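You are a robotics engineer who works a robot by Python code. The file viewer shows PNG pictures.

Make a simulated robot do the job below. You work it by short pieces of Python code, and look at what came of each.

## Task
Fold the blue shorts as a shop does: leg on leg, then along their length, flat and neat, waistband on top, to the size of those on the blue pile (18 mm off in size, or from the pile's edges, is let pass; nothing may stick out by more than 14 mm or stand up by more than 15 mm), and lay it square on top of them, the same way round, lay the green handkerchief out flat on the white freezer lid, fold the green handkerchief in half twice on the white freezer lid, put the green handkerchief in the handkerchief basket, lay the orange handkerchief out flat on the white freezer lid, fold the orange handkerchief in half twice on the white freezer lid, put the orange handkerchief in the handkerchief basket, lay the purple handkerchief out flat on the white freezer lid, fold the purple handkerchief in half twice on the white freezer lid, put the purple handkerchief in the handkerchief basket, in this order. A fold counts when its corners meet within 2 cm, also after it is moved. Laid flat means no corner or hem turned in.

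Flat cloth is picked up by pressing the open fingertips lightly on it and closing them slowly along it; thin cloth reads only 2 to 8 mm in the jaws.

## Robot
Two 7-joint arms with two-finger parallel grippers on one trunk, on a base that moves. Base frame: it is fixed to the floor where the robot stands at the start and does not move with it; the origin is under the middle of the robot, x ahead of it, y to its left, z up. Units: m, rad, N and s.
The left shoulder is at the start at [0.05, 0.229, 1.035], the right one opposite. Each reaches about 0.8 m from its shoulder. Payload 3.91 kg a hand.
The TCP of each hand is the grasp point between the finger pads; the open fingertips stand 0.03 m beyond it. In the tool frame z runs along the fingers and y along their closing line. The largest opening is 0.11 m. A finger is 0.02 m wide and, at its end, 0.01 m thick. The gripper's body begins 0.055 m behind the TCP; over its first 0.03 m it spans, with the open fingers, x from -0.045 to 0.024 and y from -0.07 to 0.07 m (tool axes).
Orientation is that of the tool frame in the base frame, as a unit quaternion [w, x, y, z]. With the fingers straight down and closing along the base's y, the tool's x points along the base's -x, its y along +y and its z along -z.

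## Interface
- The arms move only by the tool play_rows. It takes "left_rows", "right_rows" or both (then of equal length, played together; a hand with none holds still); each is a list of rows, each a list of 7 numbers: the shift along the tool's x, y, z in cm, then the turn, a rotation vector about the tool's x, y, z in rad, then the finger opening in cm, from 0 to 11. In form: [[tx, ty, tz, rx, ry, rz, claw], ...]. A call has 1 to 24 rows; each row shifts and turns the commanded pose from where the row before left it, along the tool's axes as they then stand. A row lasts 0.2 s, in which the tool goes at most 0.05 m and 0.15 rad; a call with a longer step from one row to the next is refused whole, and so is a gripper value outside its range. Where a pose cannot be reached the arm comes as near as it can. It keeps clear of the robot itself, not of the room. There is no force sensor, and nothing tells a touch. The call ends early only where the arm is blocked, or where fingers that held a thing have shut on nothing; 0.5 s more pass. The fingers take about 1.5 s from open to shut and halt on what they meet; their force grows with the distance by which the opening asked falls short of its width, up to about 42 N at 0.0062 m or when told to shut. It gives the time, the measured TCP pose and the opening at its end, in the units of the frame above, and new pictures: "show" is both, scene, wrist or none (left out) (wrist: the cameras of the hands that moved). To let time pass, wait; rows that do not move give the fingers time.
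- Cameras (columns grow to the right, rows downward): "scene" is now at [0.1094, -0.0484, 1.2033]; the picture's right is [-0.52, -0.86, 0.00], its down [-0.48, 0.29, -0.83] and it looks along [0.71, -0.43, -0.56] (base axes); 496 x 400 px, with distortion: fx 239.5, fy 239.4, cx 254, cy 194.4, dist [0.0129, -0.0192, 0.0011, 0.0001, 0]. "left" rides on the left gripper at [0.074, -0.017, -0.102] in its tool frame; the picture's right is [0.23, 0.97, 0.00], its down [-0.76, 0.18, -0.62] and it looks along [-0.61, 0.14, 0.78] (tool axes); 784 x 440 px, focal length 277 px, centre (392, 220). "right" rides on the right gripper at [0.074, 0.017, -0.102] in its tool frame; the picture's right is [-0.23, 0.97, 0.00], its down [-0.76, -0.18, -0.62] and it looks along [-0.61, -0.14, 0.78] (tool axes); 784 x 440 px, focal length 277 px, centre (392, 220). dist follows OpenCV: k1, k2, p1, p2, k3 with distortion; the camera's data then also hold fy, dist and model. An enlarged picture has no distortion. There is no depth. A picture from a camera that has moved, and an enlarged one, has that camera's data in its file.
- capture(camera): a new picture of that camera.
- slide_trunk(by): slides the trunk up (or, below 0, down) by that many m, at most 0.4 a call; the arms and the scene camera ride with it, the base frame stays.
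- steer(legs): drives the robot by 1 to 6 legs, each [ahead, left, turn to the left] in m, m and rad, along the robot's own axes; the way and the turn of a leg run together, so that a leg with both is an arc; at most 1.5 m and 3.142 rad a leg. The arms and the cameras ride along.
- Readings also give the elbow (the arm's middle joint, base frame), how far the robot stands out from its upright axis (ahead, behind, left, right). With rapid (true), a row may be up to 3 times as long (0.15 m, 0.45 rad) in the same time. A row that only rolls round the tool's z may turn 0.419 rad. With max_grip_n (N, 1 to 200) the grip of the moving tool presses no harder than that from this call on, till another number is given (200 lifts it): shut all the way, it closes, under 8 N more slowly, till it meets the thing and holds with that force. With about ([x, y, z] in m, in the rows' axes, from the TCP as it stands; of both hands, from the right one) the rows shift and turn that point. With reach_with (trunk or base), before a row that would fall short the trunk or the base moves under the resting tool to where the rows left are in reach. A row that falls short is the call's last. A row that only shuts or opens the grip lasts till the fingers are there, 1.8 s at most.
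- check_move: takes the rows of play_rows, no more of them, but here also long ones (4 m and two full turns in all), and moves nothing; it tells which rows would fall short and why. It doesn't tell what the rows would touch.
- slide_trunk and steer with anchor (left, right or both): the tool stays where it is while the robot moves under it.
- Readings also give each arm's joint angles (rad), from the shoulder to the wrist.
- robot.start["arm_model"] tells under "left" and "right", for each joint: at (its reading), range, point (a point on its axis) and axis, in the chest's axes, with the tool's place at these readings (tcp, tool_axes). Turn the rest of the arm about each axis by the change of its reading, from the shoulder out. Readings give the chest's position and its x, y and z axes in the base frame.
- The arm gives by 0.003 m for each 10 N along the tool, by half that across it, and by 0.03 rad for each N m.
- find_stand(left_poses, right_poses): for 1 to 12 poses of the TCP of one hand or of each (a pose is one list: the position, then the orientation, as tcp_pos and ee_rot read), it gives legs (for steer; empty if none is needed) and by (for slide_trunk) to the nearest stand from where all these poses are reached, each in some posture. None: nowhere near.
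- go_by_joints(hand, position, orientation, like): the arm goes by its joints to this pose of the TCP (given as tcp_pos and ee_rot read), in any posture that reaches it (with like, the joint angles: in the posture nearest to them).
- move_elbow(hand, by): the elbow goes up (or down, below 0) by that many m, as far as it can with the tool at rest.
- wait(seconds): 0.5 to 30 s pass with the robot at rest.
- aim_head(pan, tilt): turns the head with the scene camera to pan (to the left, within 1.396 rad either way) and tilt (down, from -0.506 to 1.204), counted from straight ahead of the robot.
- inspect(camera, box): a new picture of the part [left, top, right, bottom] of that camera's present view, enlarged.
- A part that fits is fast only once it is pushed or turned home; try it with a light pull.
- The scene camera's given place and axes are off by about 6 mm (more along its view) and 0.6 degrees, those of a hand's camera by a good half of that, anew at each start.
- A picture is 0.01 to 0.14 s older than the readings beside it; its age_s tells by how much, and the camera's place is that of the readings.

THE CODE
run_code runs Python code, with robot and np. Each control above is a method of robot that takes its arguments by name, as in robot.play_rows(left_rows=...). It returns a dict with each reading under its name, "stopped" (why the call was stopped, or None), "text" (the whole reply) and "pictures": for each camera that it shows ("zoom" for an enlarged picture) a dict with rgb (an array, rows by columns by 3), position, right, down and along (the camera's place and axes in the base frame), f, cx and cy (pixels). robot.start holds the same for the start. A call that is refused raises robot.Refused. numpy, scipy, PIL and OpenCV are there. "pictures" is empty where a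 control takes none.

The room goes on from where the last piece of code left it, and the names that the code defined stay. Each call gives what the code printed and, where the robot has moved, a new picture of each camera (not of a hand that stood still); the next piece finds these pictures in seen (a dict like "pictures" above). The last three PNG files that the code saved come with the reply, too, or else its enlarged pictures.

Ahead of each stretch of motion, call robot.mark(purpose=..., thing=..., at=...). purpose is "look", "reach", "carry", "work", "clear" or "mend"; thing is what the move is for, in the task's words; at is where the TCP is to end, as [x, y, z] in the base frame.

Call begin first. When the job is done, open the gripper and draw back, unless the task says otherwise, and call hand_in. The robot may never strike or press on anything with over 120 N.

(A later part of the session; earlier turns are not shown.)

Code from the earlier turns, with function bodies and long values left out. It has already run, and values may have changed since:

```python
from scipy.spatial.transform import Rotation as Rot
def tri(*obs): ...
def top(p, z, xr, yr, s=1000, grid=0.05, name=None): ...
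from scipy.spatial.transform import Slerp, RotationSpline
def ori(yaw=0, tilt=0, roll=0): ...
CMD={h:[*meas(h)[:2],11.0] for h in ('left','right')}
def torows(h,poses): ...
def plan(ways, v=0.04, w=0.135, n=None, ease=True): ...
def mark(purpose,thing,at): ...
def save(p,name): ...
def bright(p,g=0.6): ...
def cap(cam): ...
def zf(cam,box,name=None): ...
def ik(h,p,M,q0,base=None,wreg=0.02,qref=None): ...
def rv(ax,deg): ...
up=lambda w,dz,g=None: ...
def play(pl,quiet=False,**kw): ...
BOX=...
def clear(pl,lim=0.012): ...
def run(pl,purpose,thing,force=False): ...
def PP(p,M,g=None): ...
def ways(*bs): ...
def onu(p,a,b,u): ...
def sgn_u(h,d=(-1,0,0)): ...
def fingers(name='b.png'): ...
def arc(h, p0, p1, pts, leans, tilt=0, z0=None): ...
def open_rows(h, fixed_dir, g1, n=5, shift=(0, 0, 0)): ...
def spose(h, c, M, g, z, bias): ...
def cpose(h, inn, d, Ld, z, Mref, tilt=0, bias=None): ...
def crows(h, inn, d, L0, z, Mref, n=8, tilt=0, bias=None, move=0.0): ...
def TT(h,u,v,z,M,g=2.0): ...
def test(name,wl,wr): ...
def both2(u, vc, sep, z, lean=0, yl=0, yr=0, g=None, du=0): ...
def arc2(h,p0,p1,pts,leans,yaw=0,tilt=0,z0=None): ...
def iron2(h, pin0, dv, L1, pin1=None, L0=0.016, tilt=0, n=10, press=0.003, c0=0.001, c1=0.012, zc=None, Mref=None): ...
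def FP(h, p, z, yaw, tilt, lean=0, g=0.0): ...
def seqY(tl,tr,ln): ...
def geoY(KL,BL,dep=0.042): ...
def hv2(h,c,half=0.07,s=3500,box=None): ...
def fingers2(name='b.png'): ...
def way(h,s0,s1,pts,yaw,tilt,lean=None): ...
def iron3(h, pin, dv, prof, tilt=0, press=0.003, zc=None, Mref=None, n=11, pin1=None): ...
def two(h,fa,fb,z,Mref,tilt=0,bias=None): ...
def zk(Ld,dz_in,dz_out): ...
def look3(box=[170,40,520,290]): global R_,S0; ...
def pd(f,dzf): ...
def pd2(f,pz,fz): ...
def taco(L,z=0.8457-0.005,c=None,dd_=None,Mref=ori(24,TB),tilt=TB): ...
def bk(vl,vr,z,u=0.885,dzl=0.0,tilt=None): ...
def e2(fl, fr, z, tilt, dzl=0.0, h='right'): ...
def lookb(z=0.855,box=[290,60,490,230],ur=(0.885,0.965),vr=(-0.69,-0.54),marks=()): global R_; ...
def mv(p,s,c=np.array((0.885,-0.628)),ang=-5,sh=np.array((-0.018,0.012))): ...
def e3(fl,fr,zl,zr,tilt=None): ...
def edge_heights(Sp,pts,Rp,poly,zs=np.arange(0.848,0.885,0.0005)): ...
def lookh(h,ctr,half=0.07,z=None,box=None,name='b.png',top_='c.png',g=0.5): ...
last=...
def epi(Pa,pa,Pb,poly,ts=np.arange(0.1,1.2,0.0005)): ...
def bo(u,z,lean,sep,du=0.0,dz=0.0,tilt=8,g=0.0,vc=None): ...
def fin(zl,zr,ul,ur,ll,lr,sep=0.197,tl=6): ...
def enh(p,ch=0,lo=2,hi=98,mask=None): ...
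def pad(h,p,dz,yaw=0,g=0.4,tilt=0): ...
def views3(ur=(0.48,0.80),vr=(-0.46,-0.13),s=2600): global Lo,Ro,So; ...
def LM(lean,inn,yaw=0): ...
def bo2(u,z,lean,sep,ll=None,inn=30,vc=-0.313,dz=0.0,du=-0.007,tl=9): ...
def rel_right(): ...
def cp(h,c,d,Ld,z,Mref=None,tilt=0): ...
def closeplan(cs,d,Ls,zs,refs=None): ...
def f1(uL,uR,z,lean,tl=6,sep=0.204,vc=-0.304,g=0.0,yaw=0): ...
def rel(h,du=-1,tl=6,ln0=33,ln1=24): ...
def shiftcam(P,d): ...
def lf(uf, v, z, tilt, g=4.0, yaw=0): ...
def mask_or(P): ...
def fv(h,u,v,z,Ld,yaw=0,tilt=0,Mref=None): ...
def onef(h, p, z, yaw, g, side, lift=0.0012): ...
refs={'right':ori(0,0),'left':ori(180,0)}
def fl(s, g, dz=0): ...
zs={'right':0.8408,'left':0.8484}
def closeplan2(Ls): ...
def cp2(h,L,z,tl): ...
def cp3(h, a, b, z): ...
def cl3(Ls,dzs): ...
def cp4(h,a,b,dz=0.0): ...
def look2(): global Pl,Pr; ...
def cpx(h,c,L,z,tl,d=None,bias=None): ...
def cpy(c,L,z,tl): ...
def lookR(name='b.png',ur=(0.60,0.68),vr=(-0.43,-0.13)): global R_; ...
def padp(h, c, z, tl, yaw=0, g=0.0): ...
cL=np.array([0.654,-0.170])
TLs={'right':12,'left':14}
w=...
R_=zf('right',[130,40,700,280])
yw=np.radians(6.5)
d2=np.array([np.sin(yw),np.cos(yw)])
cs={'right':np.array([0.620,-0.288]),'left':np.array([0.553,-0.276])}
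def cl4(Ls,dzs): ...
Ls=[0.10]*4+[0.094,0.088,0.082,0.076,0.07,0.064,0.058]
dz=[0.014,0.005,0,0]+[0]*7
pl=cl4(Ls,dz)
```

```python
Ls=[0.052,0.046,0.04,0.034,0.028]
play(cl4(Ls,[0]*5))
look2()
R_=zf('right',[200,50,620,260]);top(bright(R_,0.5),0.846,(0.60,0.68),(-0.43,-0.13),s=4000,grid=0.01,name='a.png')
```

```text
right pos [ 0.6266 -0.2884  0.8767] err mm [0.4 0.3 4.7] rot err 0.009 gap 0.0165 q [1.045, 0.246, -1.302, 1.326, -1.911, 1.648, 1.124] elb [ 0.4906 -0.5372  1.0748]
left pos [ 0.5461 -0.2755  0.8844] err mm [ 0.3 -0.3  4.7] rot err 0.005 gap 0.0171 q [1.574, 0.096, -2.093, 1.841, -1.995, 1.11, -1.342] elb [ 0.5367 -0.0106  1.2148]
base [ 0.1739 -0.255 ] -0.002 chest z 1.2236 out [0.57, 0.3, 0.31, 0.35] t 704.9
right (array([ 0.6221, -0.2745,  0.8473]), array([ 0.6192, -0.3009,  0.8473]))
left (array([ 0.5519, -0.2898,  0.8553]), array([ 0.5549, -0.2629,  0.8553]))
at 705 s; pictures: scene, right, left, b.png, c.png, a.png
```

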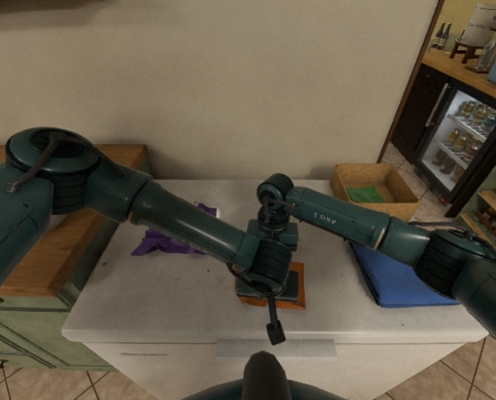

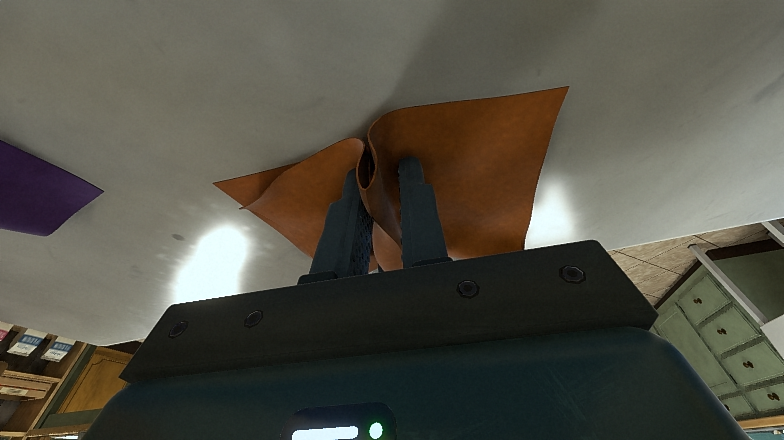

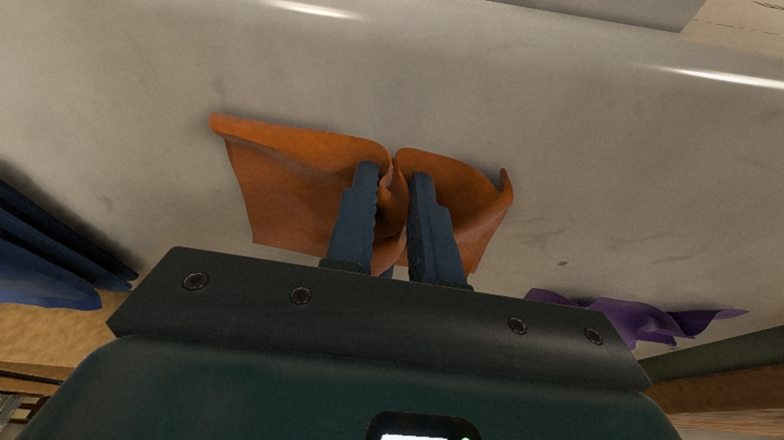

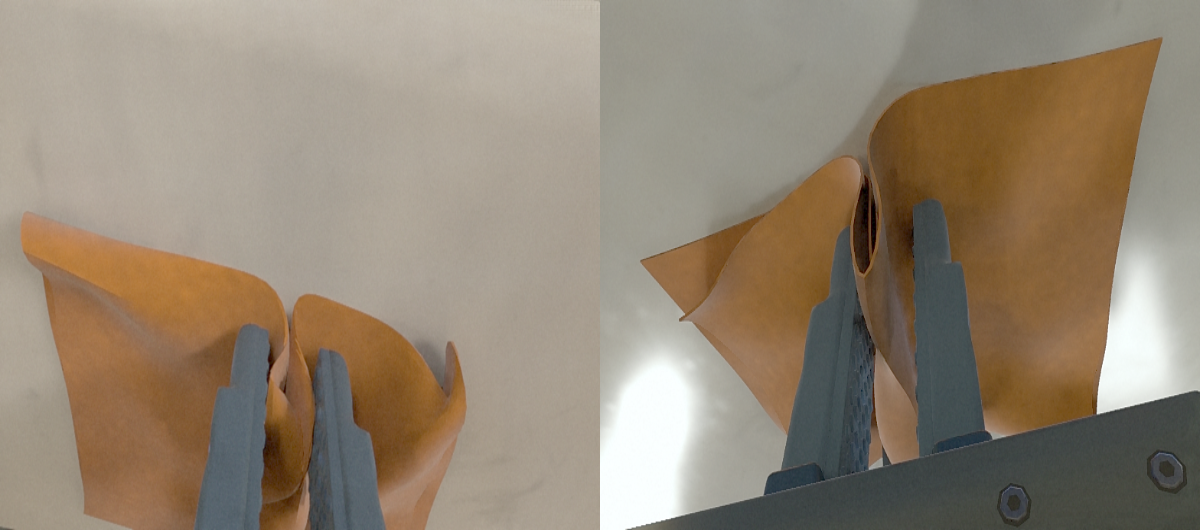

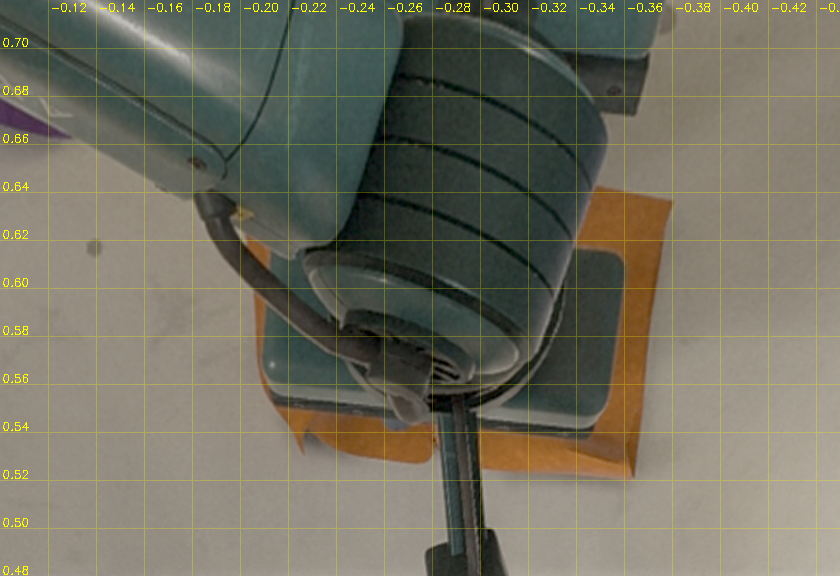

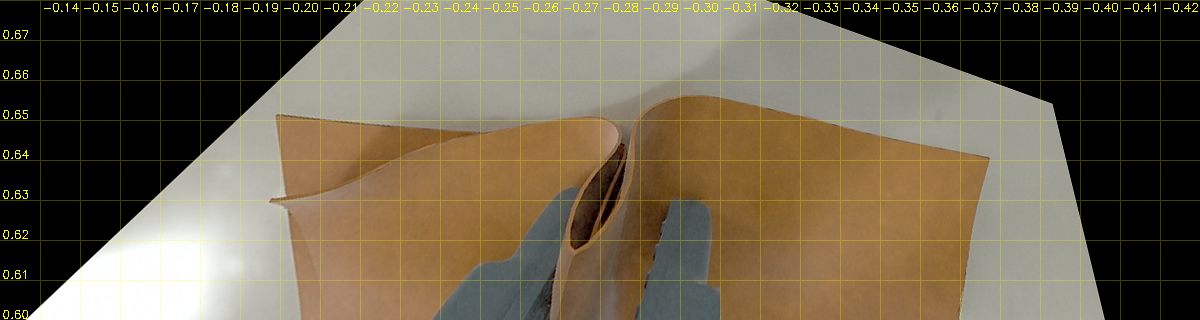

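```python
Ls=[0.028,0.024,0.02,0.015,0.010,0.010];dz=[0.004,0.007,0.008,0.008,0.008,0.008]
r=play(cl4(Ls,dz))
if not r:
    pl=cl4([0.01,0.01],[0.008,0.008]);play(pl)
look2()
R_=zf('right',[200,50,620,260]);top(bright(R_,0.5),0.846,(0.60,0.68),(-0.43,-0.13),s=4000,grid=0.01,name='a.png')
```

```text
right pos [ 0.6268 -0.2897  0.8802] err mm [ 0.7 -0.1  0.2] rot err 0.007 gap 0.0029 q [1.051, 0.253, -1.299, 1.337, -1.902, 1.658, 1.129] elb [ 0.4913 -0.5391  1.0759]
left pos [ 0.5458 -0.2759  0.8883] err mm [0.1 0.3 0.6] rot err 0.001 gap 0.0026 q [1.583, 0.098, -2.084, 1.847, -1.981, 1.115, -1.346] elb [ 0.5361 -0.0098  1.218 ]
base [ 0.1739 -0.255 ] -0.002 chest z 1.2236 out [0.57, 0.3, 0.31, 0.36] t 706.8
right (array([ 0.6214, -0.2826,  0.8508]), array([ 0.62  , -0.2955,  0.8508]))
left (array([ 0.5523, -0.2829,  0.8592]), array([ 0.5537, -0.2704,  0.8592]))
at 707 s; pictures: scene, right, left, b.png, c.png, a.png
```

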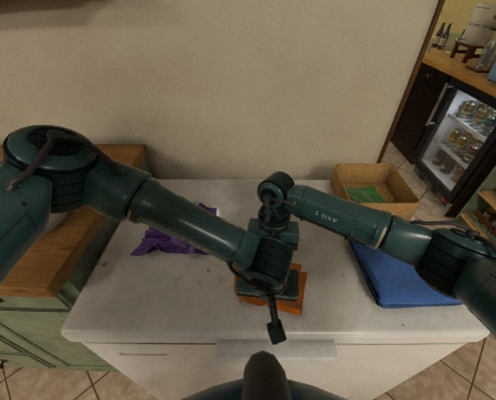

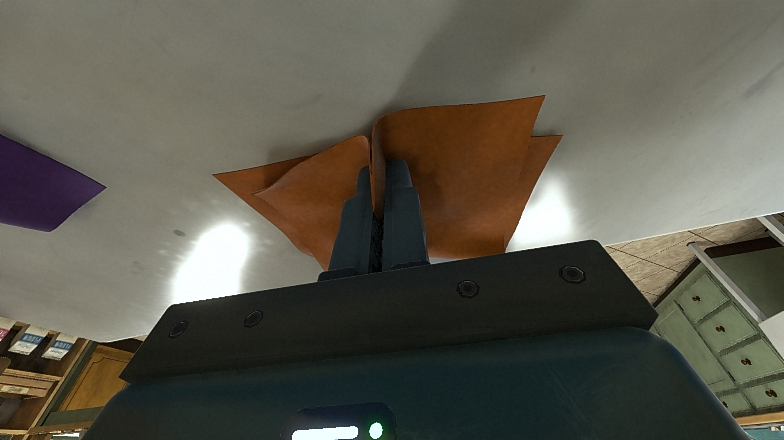

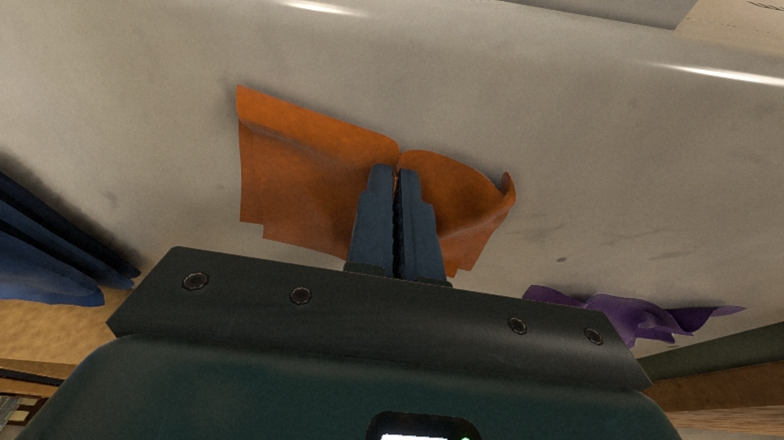

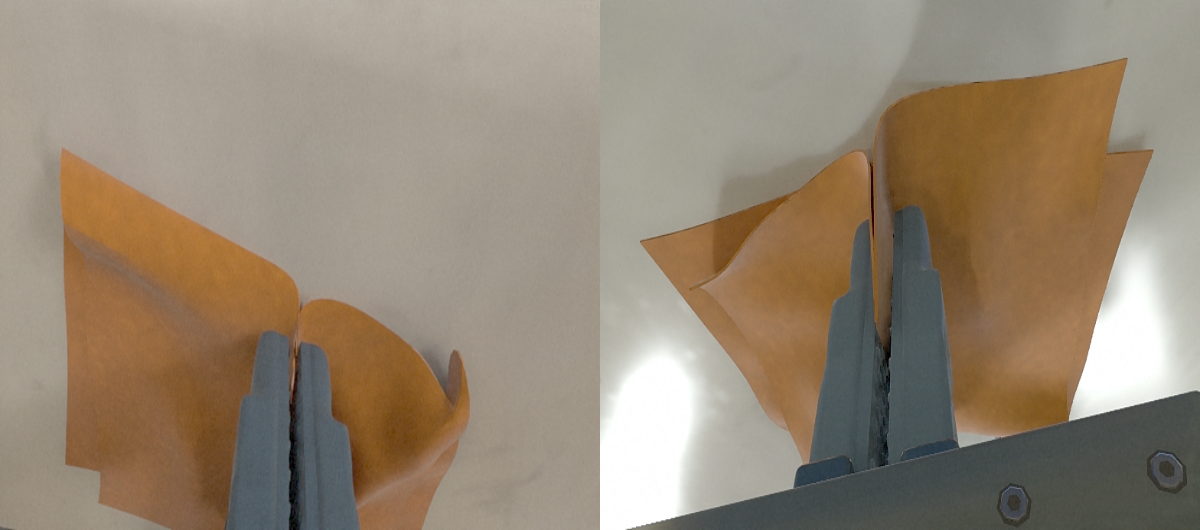

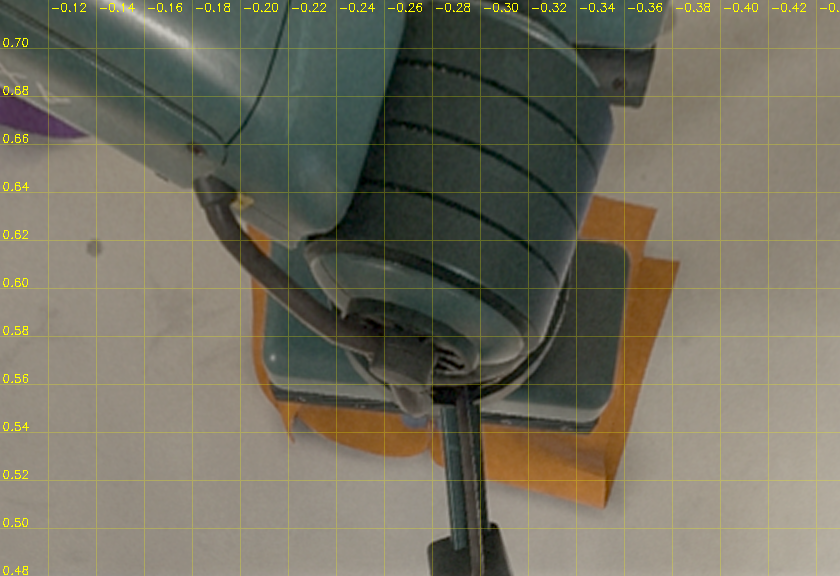

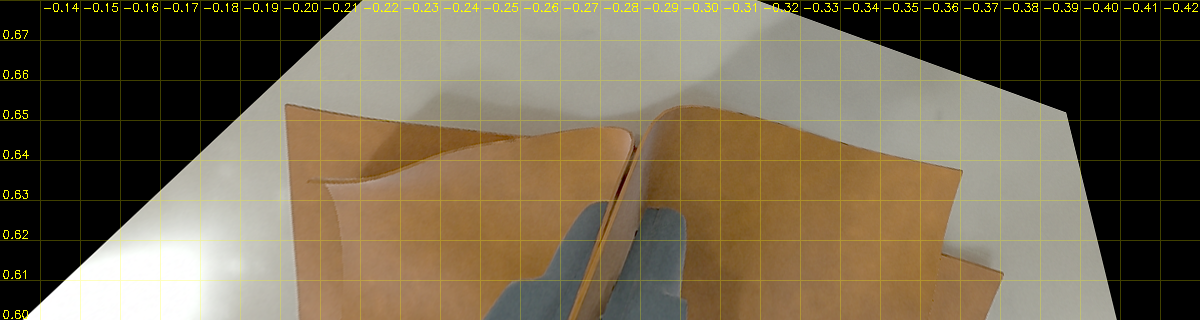

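```python
print(BOX)
mark('mend','orange handkerchief (second fold)',CMD['right'][0])
play(cl4([0.016,0.022,0.028],[0.008,0.008,0.008]))
look2()
R_=zf('right',[200,50,620,260]);top(bright(R_,0.5),0.846,(0.60,0.68),(-0.43,-0.13),s=4000,grid=0.01,name='a.png')
```

```text
{'pile': ((0.512, -0.73, 0.8), (0.72, -0.498, 0.903)), 'counter': ((0.535, 0.175, 0.8), (1.1, 0.9, 0.915)), 'lid': ((0.47, -0.735, 0.7), (0.99, 0.15, 0.848)), 'bk_near': ((0.765, -0.72, 0.8), (0.787, -0.512, 0.928)), 'bk_far': ((0.965, -0.72, 0.8), (0.99, -0.512, 0.928)), 'bk_left': ((0.765, -0.531, 0.8), (0.99, -0.512, 0.927)), 'bk_right': ((0.765, -0.722, 0.8), (0.99, -0.709, 0.927)), 'wall': ((1.05, -1.0, 0.8), (1.2, 0.9, 2)), 'bowl': ((0.66, 0.26, 0.8), (0.9, 0.5, 1.02))}
right pos [ 0.6268 -0.2888  0.8795] err mm [ 0.6 -0.1 -0.5] rot err 0.007 gap 0.018 q [1.049, 0.25, -1.3, 1.333, -1.902, 1.656, 1.129] elb [ 0.4918 -0.5379  1.076 ]
left pos [ 0.5457 -0.2751  0.8877] err mm [-0.1  0.   0. ] rot err 0.001 gap 0.0177 q [1.583, 0.101, -2.086, 1.85, -1.983, 1.114, -1.346] elb [ 0.5369 -0.0085  1.217 ]
base [ 0.1739 -0.255 ] -0.002 chest z 1.2236 out [0.57, 0.3, 0.31, 0.36] t 708.2
right (array([ 0.6222, -0.2742,  0.8501]), array([ 0.6192, -0.302 ,  0.8501]))
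left (array([ 0.5514, -0.2897,  0.8586]), array([ 0.5545, -0.2622,  0.8586]))
at 708 s; pictures: scene, right, left, b.png, c.png, a.png
```

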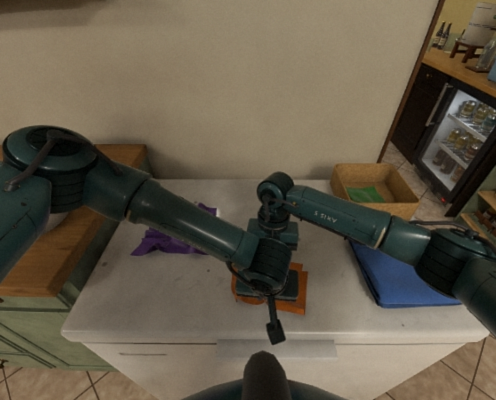

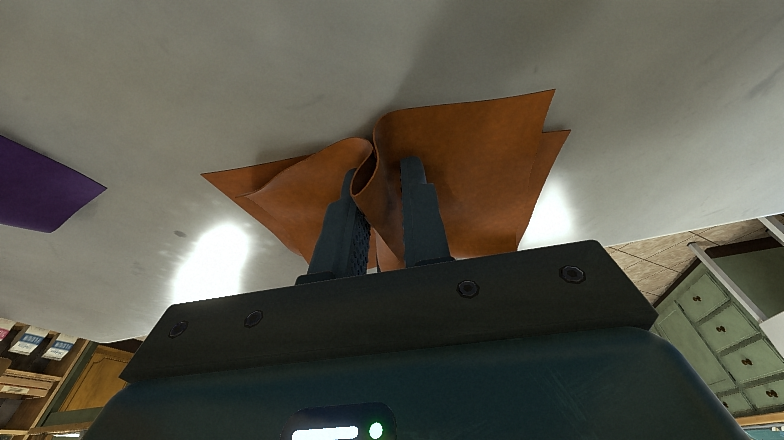

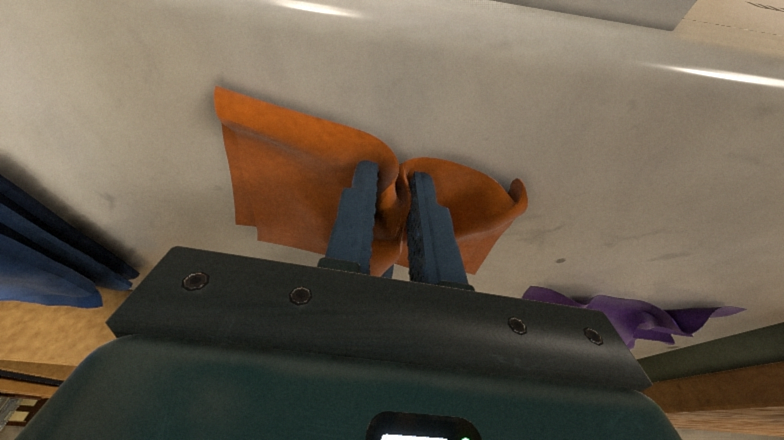

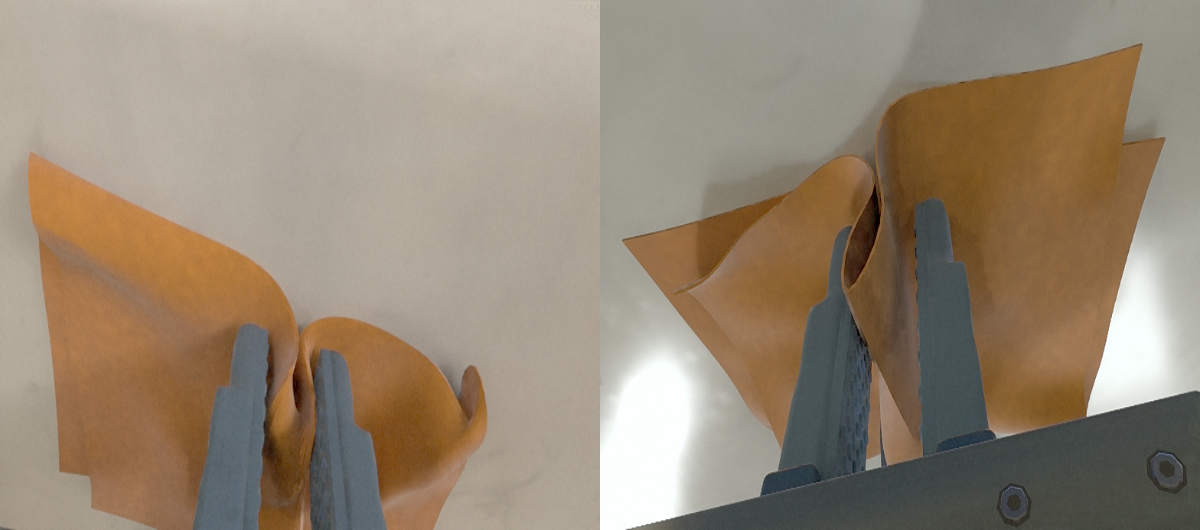

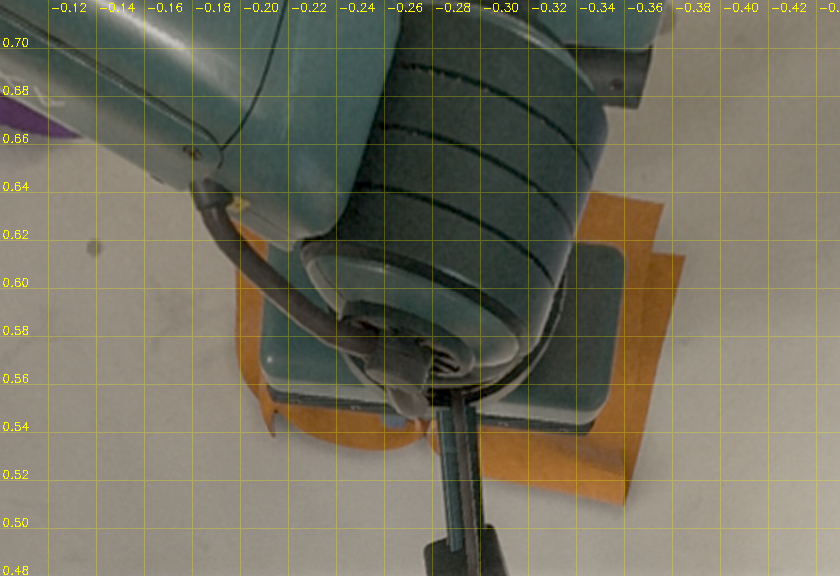

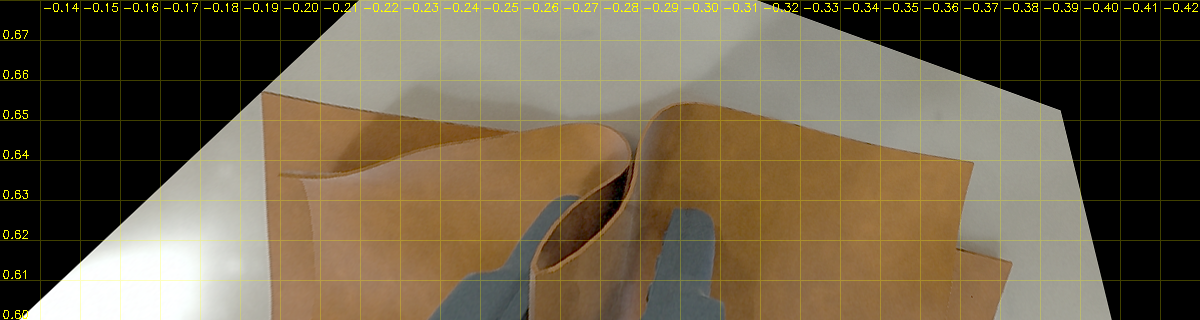

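```python
def YM(h,tilt,lean=0,yaw=-6.5):
    # closing along v; right: tips point toward the robot by tilt, left: away; lean>0: tips point to the right
    return rv([0,0,1],yaw)@rv([1,0,0],-lean)@rv([0,1,0],tilt if h=='right' else -tilt)@refs[h]
print(YM('right',40,30)[:,2],YM('left',40,30)[:,2])
def chk(w):
    t=robot.check_move(**{h+'_rows':torows(h,w[h]) for h in w})['text'];return t[:420]
for tl in (35,40,45):
  for lean,v0 in ((30,-0.25),(-30,-0.33)):
    w={'right':[PP((0.635,-0.29,0.853),YM('right',tl),0),PP((0.635,-0.29,0.95),YM('right',tl),0),PP((0.635,v0,0.865),YM('right',tl,lean),0)],
       'left':[PP((0.545,-0.28,0.862),YM('left',tl),0),PP((0.545,-0.28,0.96),YM('left',tl),0),PP((0.545,v0+0.01,0.873),YM('left',tl,lean),0)]}
    print(tl,lean,chk({'right':w['right']}),'|',chk({'left':w['left']}),clear({h:[w[h][-1]] for h in w}))
```

```text
[-0.682  -0.3078 -0.6634] [ 0.5953 -0.4533 -0.6634]
35 30 right hand would fall short: row 3 (row 3: joint 2, 4, 6 at its end (1 is at the shoulder); short by 0.049 m and 0.244 rad; no clear posture reaches the last pose from here; it does with the base 0.071 m ahead and 0.071 to the left; it does with the tool turned by [0.087, -0.524, 0.0] rad about the base axes; with reach_with the robot looks for a place from which the rows are in reach) | left hand would fall short: row 3 (row 3: joint 5 at its end (1 is at the shoulder); short by 0.022 m and 0.105 rad; another posture of the arm reaches the last pose; with reach_with the robot looks for a place from which the rows are in reach) {'hands': 0.097}
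35 -30 every row is in reach | every row is in reach {'hands': 0.097}
40 30 right hand would fall short: row 3 (row 3: joint 6 at its end (1 is at the shoulder); short by 0.066 m and 0.332 rad; no clear posture reaches the last pose from here; it does with the base 0.071 m ahead and 0.071 to the left and the trunk moved by -0.15; with reach_with the robot looks for a place from which the rows are in reach) | left hand would fall short: row 3 (row 3: joint 5 at its end (1 is at the shoulder); short by 0.034 m and 0.157 rad; another posture of the arm reaches the last pose; with reach_with the robot looks for a place from which the rows are in reach) {'hands': 0.102}
40 -30 every row is in reach | every row is in reach {'hands': 0.102}
45 30 right hand would fall short: row 1, 3 (row 1: the arm is stretched; short by 0.005 m and 0.087 rad; no clear posture reaches the last pose from here; it does with the base 0.071 m ahead and 0.071 to the left and the trunk moved by -0.15; with reach_with the robot looks for a place from which the rows are in reach) | left hand would fall short: row 3 (row 3: joint 3, 5 at its end (1 is at the shoulder); short by 0.036 m and 0.175 rad; another posture of the arm reaches the last pose; with reach_with the robot looks for a place from which the rows are in reach) {'hands': 0.107}
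45 -30 right hand would fall short: row 1 (row 1: the arm is stretched; short by 0.005 m and 0.087 rad; another posture of the arm reaches the last pose; with reach_with the robot looks for a place from which the rows are in reach) | every row is in reach {'hands': 0.107}
at 708 s; pictures: scene
```

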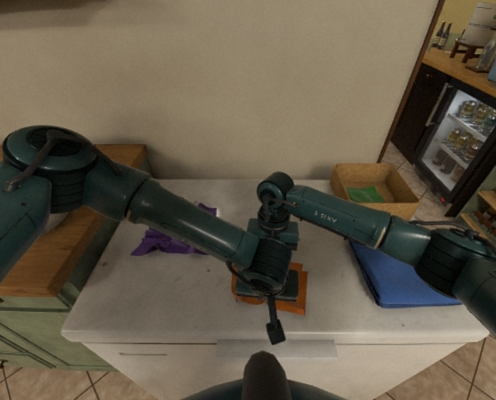

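```python
def Ypair(c,z,yaw,lean,tr=40,tl=40,sep=0.092,g=0.0):
    e=np.array([np.cos(np.radians(yaw)),np.sin(np.radians(yaw))]);c=np.array(c)
    return {'right':PP((*(c+e*sep/2),z),YM('right',tr,lean,yaw),g),'left':PP((*(c-e*sep/2+[0,0.004]),z+0.009),YM('left',tl,lean,yaw),g)}
def ok1(w):
    o=[]
    for h in w:
        t=robot.check_move(**{h+'_rows':torows(h,w[h])})['text'];o.append(h[0]+':'+('ok' if 'every row' in t else t[t.find('short:')+7:][:70]))
    return o
for yaw in (-30,-50,-70,-90):
  for c in ((0.60,-0.27),(0.62,-0.33)):
    w=ways(Ypair((0.59,-0.285),0.95,-6.5,0),Ypair((0.57,-0.29),0.96,yaw,0),Ypair(c,0.865,yaw,30))
    print(yaw,c,ok1(w),clear({h:[w[h][-1]] for h in w}))
for tl in (45,55,65):
  for v,yaw in ((-0.3,0),(-0.3,30),(-0.44,0),(-0.44,20)):
    for nm,M0 in (('camleft',ori(90,0)),('camright',ori(-90,0))):
        M=rv([0,0,1],yaw)@rv([0,1,0],-tl)@M0
        print(tl,v,yaw,nm,np.round(M[:,0],1),ok1({'right':[PP((0.6,-0.4,0.98),rv([0,1,0],-20)@M0,4),PP((0.468,v,0.85),M,4)]}))
```

```text
-30 (0.6, -0.27) ['r:row 3 (row 3: joint 4, 6 at its end (1 is at the shoulder); short by 0', 'l:ok'] {'hands': 0.106}
-30 (0.62, -0.33) ['r:row 3 (row 3: joint 6 at its end (1 is at the shoulder); short by 0.03', 'l:ok'] {'hands': 0.106}
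-50 (0.6, -0.27) ['r:ok', 'l:ok'] {'hands': 0.107}
-50 (0.62, -0.33) ['r:row 3 (row 3: the arm is stretched; short by 0.008 m and 0.035 rad; th', 'l:ok'] {'hands': 0.107}
-70 (0.6, -0.27) ['r:ok', 'l:ok'] {'hands': 0.107}
-70 (0.62, -0.33) ['r:ok', 'l:ok'] {'hands': 0.107, 'right-pile': -0.005, 'right-bk_near': 0.009, 'right-bk_left': 0.009}
-90 (0.6, -0.27) ['r:ok', 'l:row 2, 3 (row 2: joint 3, 5 at its end (1 is at the shoulder); short b'] {'hands': 0.108, 'right-pile': 0.009}
-90 (0.62, -0.33) ['r:ok', 'l:row 2, 3 (row 2: joint 3, 5 at its end (1 is at the shoulder); short b'] {'hands': 0.108, 'right-pile': -0.022}
45 -0.3 0 camleft [0. 1. 0.] ['r:row 2 (row 2: the arm would meet the other arm; short by 0.18 m and 0.']
45 -0.3 0 camright [ 0. -1.  0.] ['r:row 2 (row 2: joint 5, 7 at its end (1 is at the shoulder); short by 0']
45 -0.3 30 camleft [-0.5  0.9  0. ] ['r:row 2 (row 2: the arm would meet the other arm; short by 0.175 m and 0']
45 -0.3 30 camright [ 0.5 -0.9  0. ] ['r:row 2 (row 2: joint 5, 7 at its end (1 is at the shoulder); short by 0']
45 -0.44 0 camleft [0. 1. 0.] ['r:row 2 (row 2: joint 4, 5 at its end (1 is at the shoulder); short by 0']
45 -0.44 0 camright [ 0. -1.  0.] ['r:row 2 (row 2: joint 4, 5, 7 at its end (1 is at the shoulder); short b']
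45 -0.44 20 camleft [-0.3  0.9  0. ] ['r:row 2 (row 2: joint 4, 5 at its end (1 is at the shoulder); short by 0']
45 -0.44 20 camright [ 0.3 -0.9  0. ] ['r:row 2 (row 2: joint 4, 5 at its end (1 is at the shoulder); short by 0']
55 -0.3 0 camleft [0. 1. 0.] ['r:row 2 (row 2: the arm would meet the other arm; short by 0.187 m and 0']
55 -0.3 0 camright [ 0. -1.  0.] ['r:row 2 (row 2: joint 5, 7 at its end (1 is at the shoulder); short by 0']
55 -0.3 30 camleft [-0.5  0.9  0. ] ['r:row 2 (row 2: the arm would meet the other arm; short by 0.18 m and 0.']
55 -0.3 30 camright [ 0.5 -0.9  0. ] ['r:row 2 (row 2: joint 5, 7 at its end (1 is at the shoulder); short by 0']
55 -0.44 0 camleft [0. 1. 0.] ['r:row 2 (row 2: joint 4, 5 at its end (1 is at the shoulder); short by 0']
55 -0.44 0 camright [ 0. -1.  0.] ['r:row 2 (row 2: joint 4, 5, 7 at its end (1 is at the shoulder); short b']
55 -0.44 20 camleft [-0.3  0.9  0. ] ['r:row 2 (row 2: joint 4, 5 at its end (1 is at the shoulder); short by 0']
55 -0.44 20 camright [ 0.3 -0.9  0. ] ['r:row 2 (row 2: joint 4, 5 at its end (1 is at the shoulder); short by 0']
65 -0.3 0 camleft [0. 1. 0.] ['r:row 2 (row 2: the arm would meet the other arm; short by 0.192 m and 0']
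65 -0.3 0 camright [ 0. -1.  0.] ['r:row 2 (row 2: joint 5, 7 at its end (1 is at the shoulder); short by 0']
65 -0.3 30 camleft [-0.5  0.9  0. ] ['r:row 2 (row 2: the arm would meet the other arm; short by 0.185 m and 0']
65 -0.3 30 camright [ 0.5 -0.9  0. ] ['r:row 2 (row 2: joint 5, 7 at its end (1 is at the shoulder); short by 0']
65 -0.44 0 camleft [0. 1. 0.] ['r:row 2 (row 2: joint 3, 4, 5 at its end (1 is at the shoulder); short b']
65 -0.44 0 camright [ 0. -1.  0.] ['r:row 2 (row 2: joint 4, 5, 7 at its end (1 is at the shoulder); short b']
65 -0.44 20 camleft [-0.3  0.9  0. ] ['r:row 2 (row 2: joint 4, 5 at its end (1 is at the shoulder); short by 0']
65 -0.44 20 camright [ 0.3 -0.9  0. ] ['r:row 2 (row 2: joint 4, 5 at its end (1 is at the shoulder); short by 0']
at 708 s; pictures: scene
```

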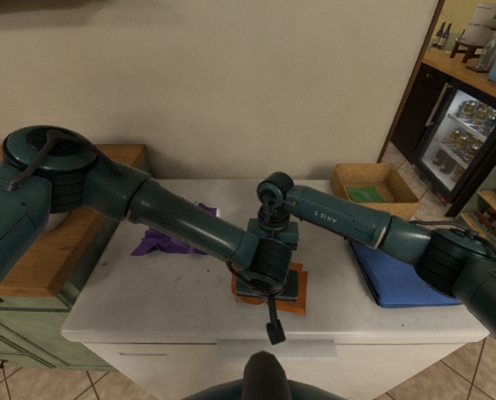

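```python
qR=np.array(last['right_joint angles'])
for v in (-0.2,-0.3,-0.42):
  for yaw in (0,30,50,70):
    row=[]
    for tl in (45,60):
      for dz in (0,0.055):
        M=rv([0,0,1],yaw)@rv([0,1,0],-tl)@ori(90,0);p=PP((0.468,v,0.85-dz),M)[0]
        q=qR.copy()
        for f in (0.33,0.66,1.0):
            Mi=Slerp([0,1],Rot.from_matrix([CMD['right'][1],M]))(f).as_matrix();q,e1,e2_,el=ik('right',CMD['right'][0]*(1-f)+p*f,Mi,q)
        row.append('%d/%.2f:%s'%(tl,dz,'ok' if e1<0.002 and e2_<0.02 else '%.3f,%.2f'%(e1,e2_)))
    print(v,yaw,row,np.round(q,2))
S=cap('scene');Pl=cap('left')
Sz=zf('scene',[200,315,350,375]);save(bright(Sz,0.7),'a.png');save(bright(Pl,0.7),'b.png')
```

```text
-0.2 0 ['45/0.00:ok', '45/0.06:ok', '60/0.00:ok', '60/0.06:ok'] [ 1.06 -0.35 -2.49  1.73 -2.84  1.91  0.99]
-0.2 30 ['45/0.00:ok', '45/0.06:0.006,0.06', '60/0.00:0.009,0.14', '60/0.06:0.025,0.21'] [ 1.35 -0.36 -2.55  1.97 -2.84  1.6   0.87]
-0.2 50 ['45/0.00:0.011,0.13', '45/0.06:0.006,0.08', '60/0.00:0.025,0.33', '60/0.06:0.040,0.38'] [ 1.52 -0.35 -2.55  2.05 -2.84  1.33  0.7 ]
-0.2 70 ['45/0.00:ok', '45/0.06:ok', '60/0.00:ok', '60/0.06:ok'] [ 0.34  0.66 -1.37  1.94 -2.84  0.33 -1.38]
-0.3 0 ['45/0.00:ok', '45/0.06:ok', '60/0.00:0.006,0.04', '60/0.06:0.010,0.09'] [ 1.14 -0.16 -2.55  1.98 -2.84  1.97  1.1 ]
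-0.3 30 ['45/0.00:0.017,0.15', '45/0.06:0.022,0.22', '60/0.00:0.037,0.28', '60/0.06:0.043,0.37'] [ 1.37 -0.14 -2.55  2.16 -2.84  1.67  0.82]
-0.3 50 ['45/0.00:ok', '45/0.06:ok', '60/0.00:0.054,0.46', '60/0.06:0.053,0.54'] [ 1.54 -0.06 -2.55  2.22 -2.84  1.3   0.53]
-0.3 70 ['45/0.00:ok', '45/0.06:ok', '60/0.00:ok', '60/0.06:ok'] [-0.43  0.32 -0.23  1.99 -1.98  0.95 -2.83]
-0.42 0 ['45/0.00:0.017,0.13', '45/0.06:0.021,0.19', '60/0.00:0.030,0.24', '60/0.06:0.033,0.30'] [ 1.18  0.12 -2.55  2.15 -2.84  1.98  1.08]
-0.42 30 ['45/0.00:ok', '45/0.06:ok', '60/0.00:0.064,0.51', '60/0.06:0.065,0.59'] [ 1.42  0.22 -2.55  2.31 -2.84  1.59  0.63]
-0.42 50 ['45/0.00:ok', '45/0.06:ok', '60/0.00:ok', '60/0.06:ok'] [-0.64  0.1   0.23  2.05 -1.88  1.04 -2.98]
-0.42 70 ['45/0.00:ok', '45/0.06:ok', '60/0.00:ok', '60/0.06:ok'] [ 0.71  1.24 -1.8   1.92 -2.84 -0.3  -1.23]
at 708 s; pictures: a.png, b.png
```

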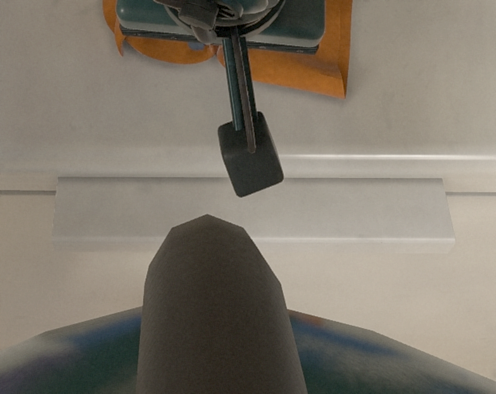

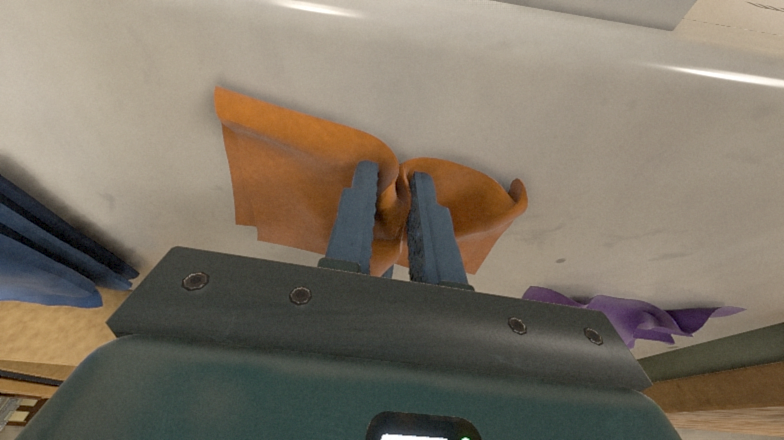

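```python
print('handle',tri((Sz,57,178),(Pl,626,74)))
def cpab(h,a,b,dz=0.0,bias=None):
    return cpx(h,cs[h]+d2*(a-b)/2,a+b,zs[h]+dz,TLs[h],bias=bias)
pl={'right':[cpab('right',0.014,0.014,0.003),cpab('right',0.014,0.014),cpab('right',0.014,0.014)],'left':[cpab('left',0.014,0.014,0.003),cpab('left',0.014,0.014),cpab('left',0.014,0.014)]}
for f in np.arange(1,9)/8:
    pl['right'].append(cpab('right',0.014+0.030*f,0.014+0.026*f,bias=-0.001-0.008*f**2));pl['left'].append(cpab('left',0.014+0.030*f,0.014+0.034*f))
print(clear(pl));play(pl)
look2()
R_=zf('right',[130,30,700,270]);top(bright(R_,0.5),0.846,(0.60,0.68),(-0.43,-0.13),s=4000,grid=0.01,name='a.png')
```

```text
handle (array([ 0.4818, -0.1762,  0.8297]), [0.0119, 0.0119])
{'hands': 0.008}
right pos [ 0.6271 -0.2858  0.8767] err mm [0.7 0.6 4.7] rot err 0.006 gap 0.0739 q [1.051, 0.232, -1.307, 1.311, -1.908, 1.655, 1.126] elb [ 0.4923 -0.5335  1.0759]
left pos [ 0.5458 -0.2778  0.8844] err mm [ 0.2 -0.6  4.7] rot err 0.003 gap 0.0815 q [1.573, 0.091, -2.087, 1.833, -1.988, 1.11, -1.351] elb [ 0.5368 -0.0117  1.2137]
base [ 0.1739 -0.255 ] -0.002 chest z 1.2238 out [0.57, 0.3, 0.3, 0.35] t 710.7
right (array([ 0.6256, -0.2437,  0.847 ]), array([ 0.6165, -0.3271,  0.8476]))
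left (array([ 0.5478, -0.324 ,  0.8553]), array([ 0.5583, -0.2331,  0.8554]))
at 711 s; pictures: scene, right, left, b.png, c.png, a.png
```

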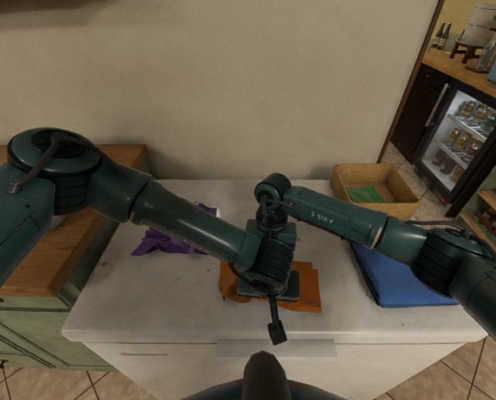

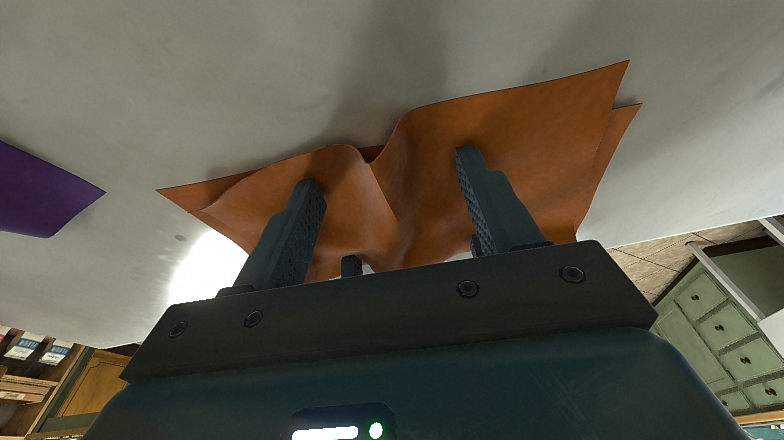

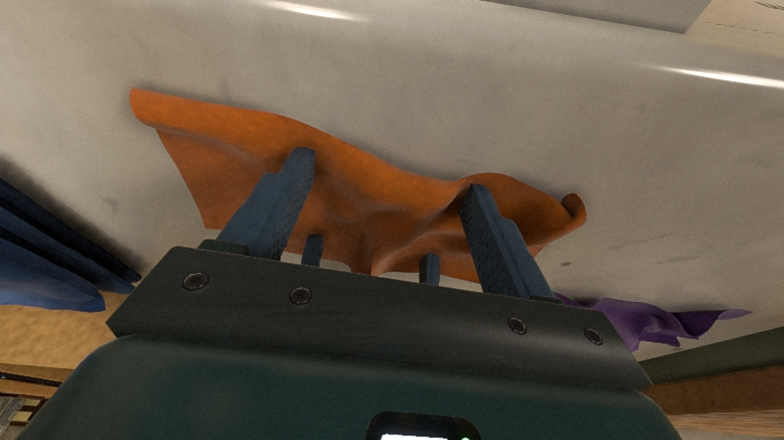

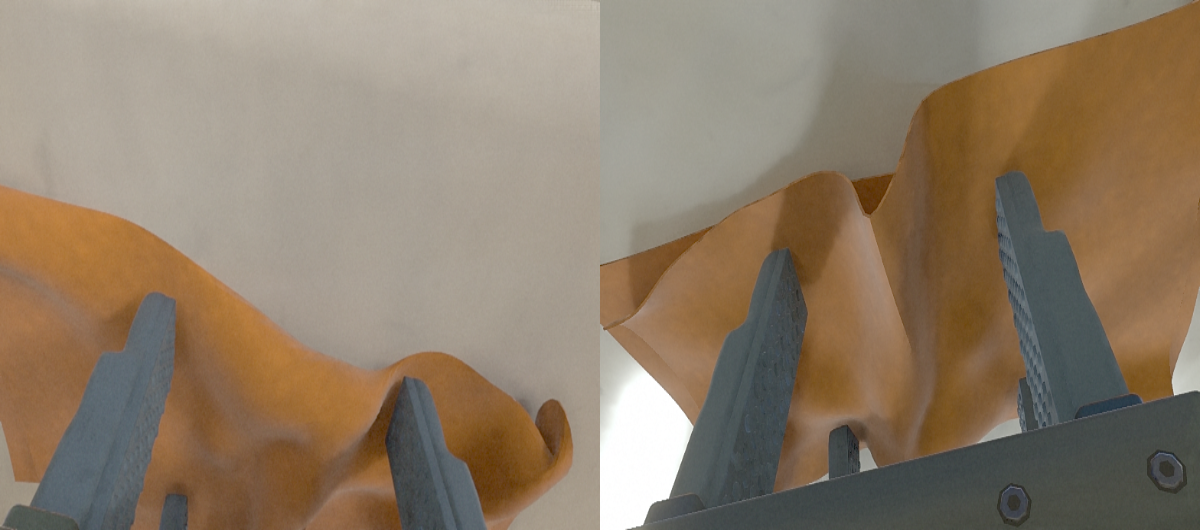

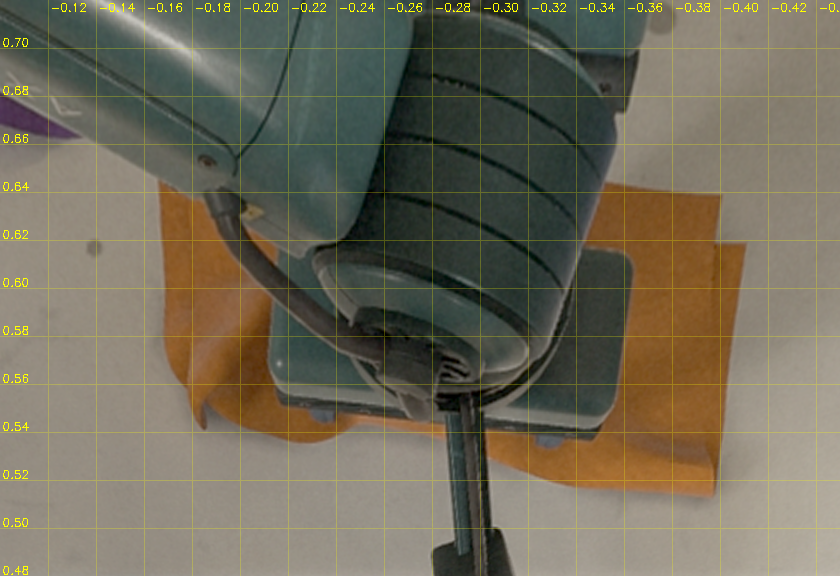

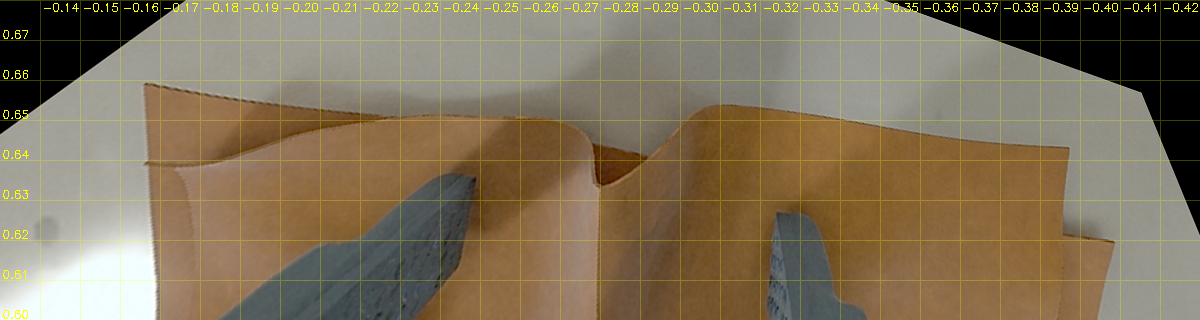

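```python
pl={'right':[],'left':[]}
for f in (0.33,0.66,1.0):
    pl['right'].append(cpab('right',0.044,0.040+0.0135*f,dz=0.0006,bias=-0.013));pl['left'].append(cpab('left',0.042,0.046))
print(clear(pl));play(pl)
look2()
R_=zf('right',[130,30,700,270]);top(bright(R_,0.5),0.846,(0.60,0.68),(-0.43,-0.13),s=4000,grid=0.01,name='a.png')
```

```text
{'hands': 0.008}
right pos [ 0.6259 -0.2912  0.8766] err mm [0.2 1.8 4. ] rot err 0.013 gap 0.0876 q [1.047, 0.253, -1.307, 1.335, -1.909, 1.651, 1.127] elb [ 0.4913 -0.5393  1.0759]
left pos [ 0.5463 -0.2776  0.8844] err mm [ 0.7 -0.4  4.7] rot err 0.005 gap 0.0774 q [1.573, 0.091, -2.087, 1.834, -1.99, 1.11, -1.349] elb [ 0.5368 -0.0117  1.2137]
base [ 0.1739 -0.255 ] -0.002 chest z 1.2238 out [0.57, 0.3, 0.3, 0.36] t 711.9
right (array([ 0.6251, -0.2422,  0.8469]), array([ 0.6149, -0.3393,  0.8475]))
left (array([ 0.5484, -0.3219,  0.8553]), array([ 0.5587, -0.2351,  0.8553]))
at 712 s; pictures: scene, right, left, b.png, c.png, a.png
```

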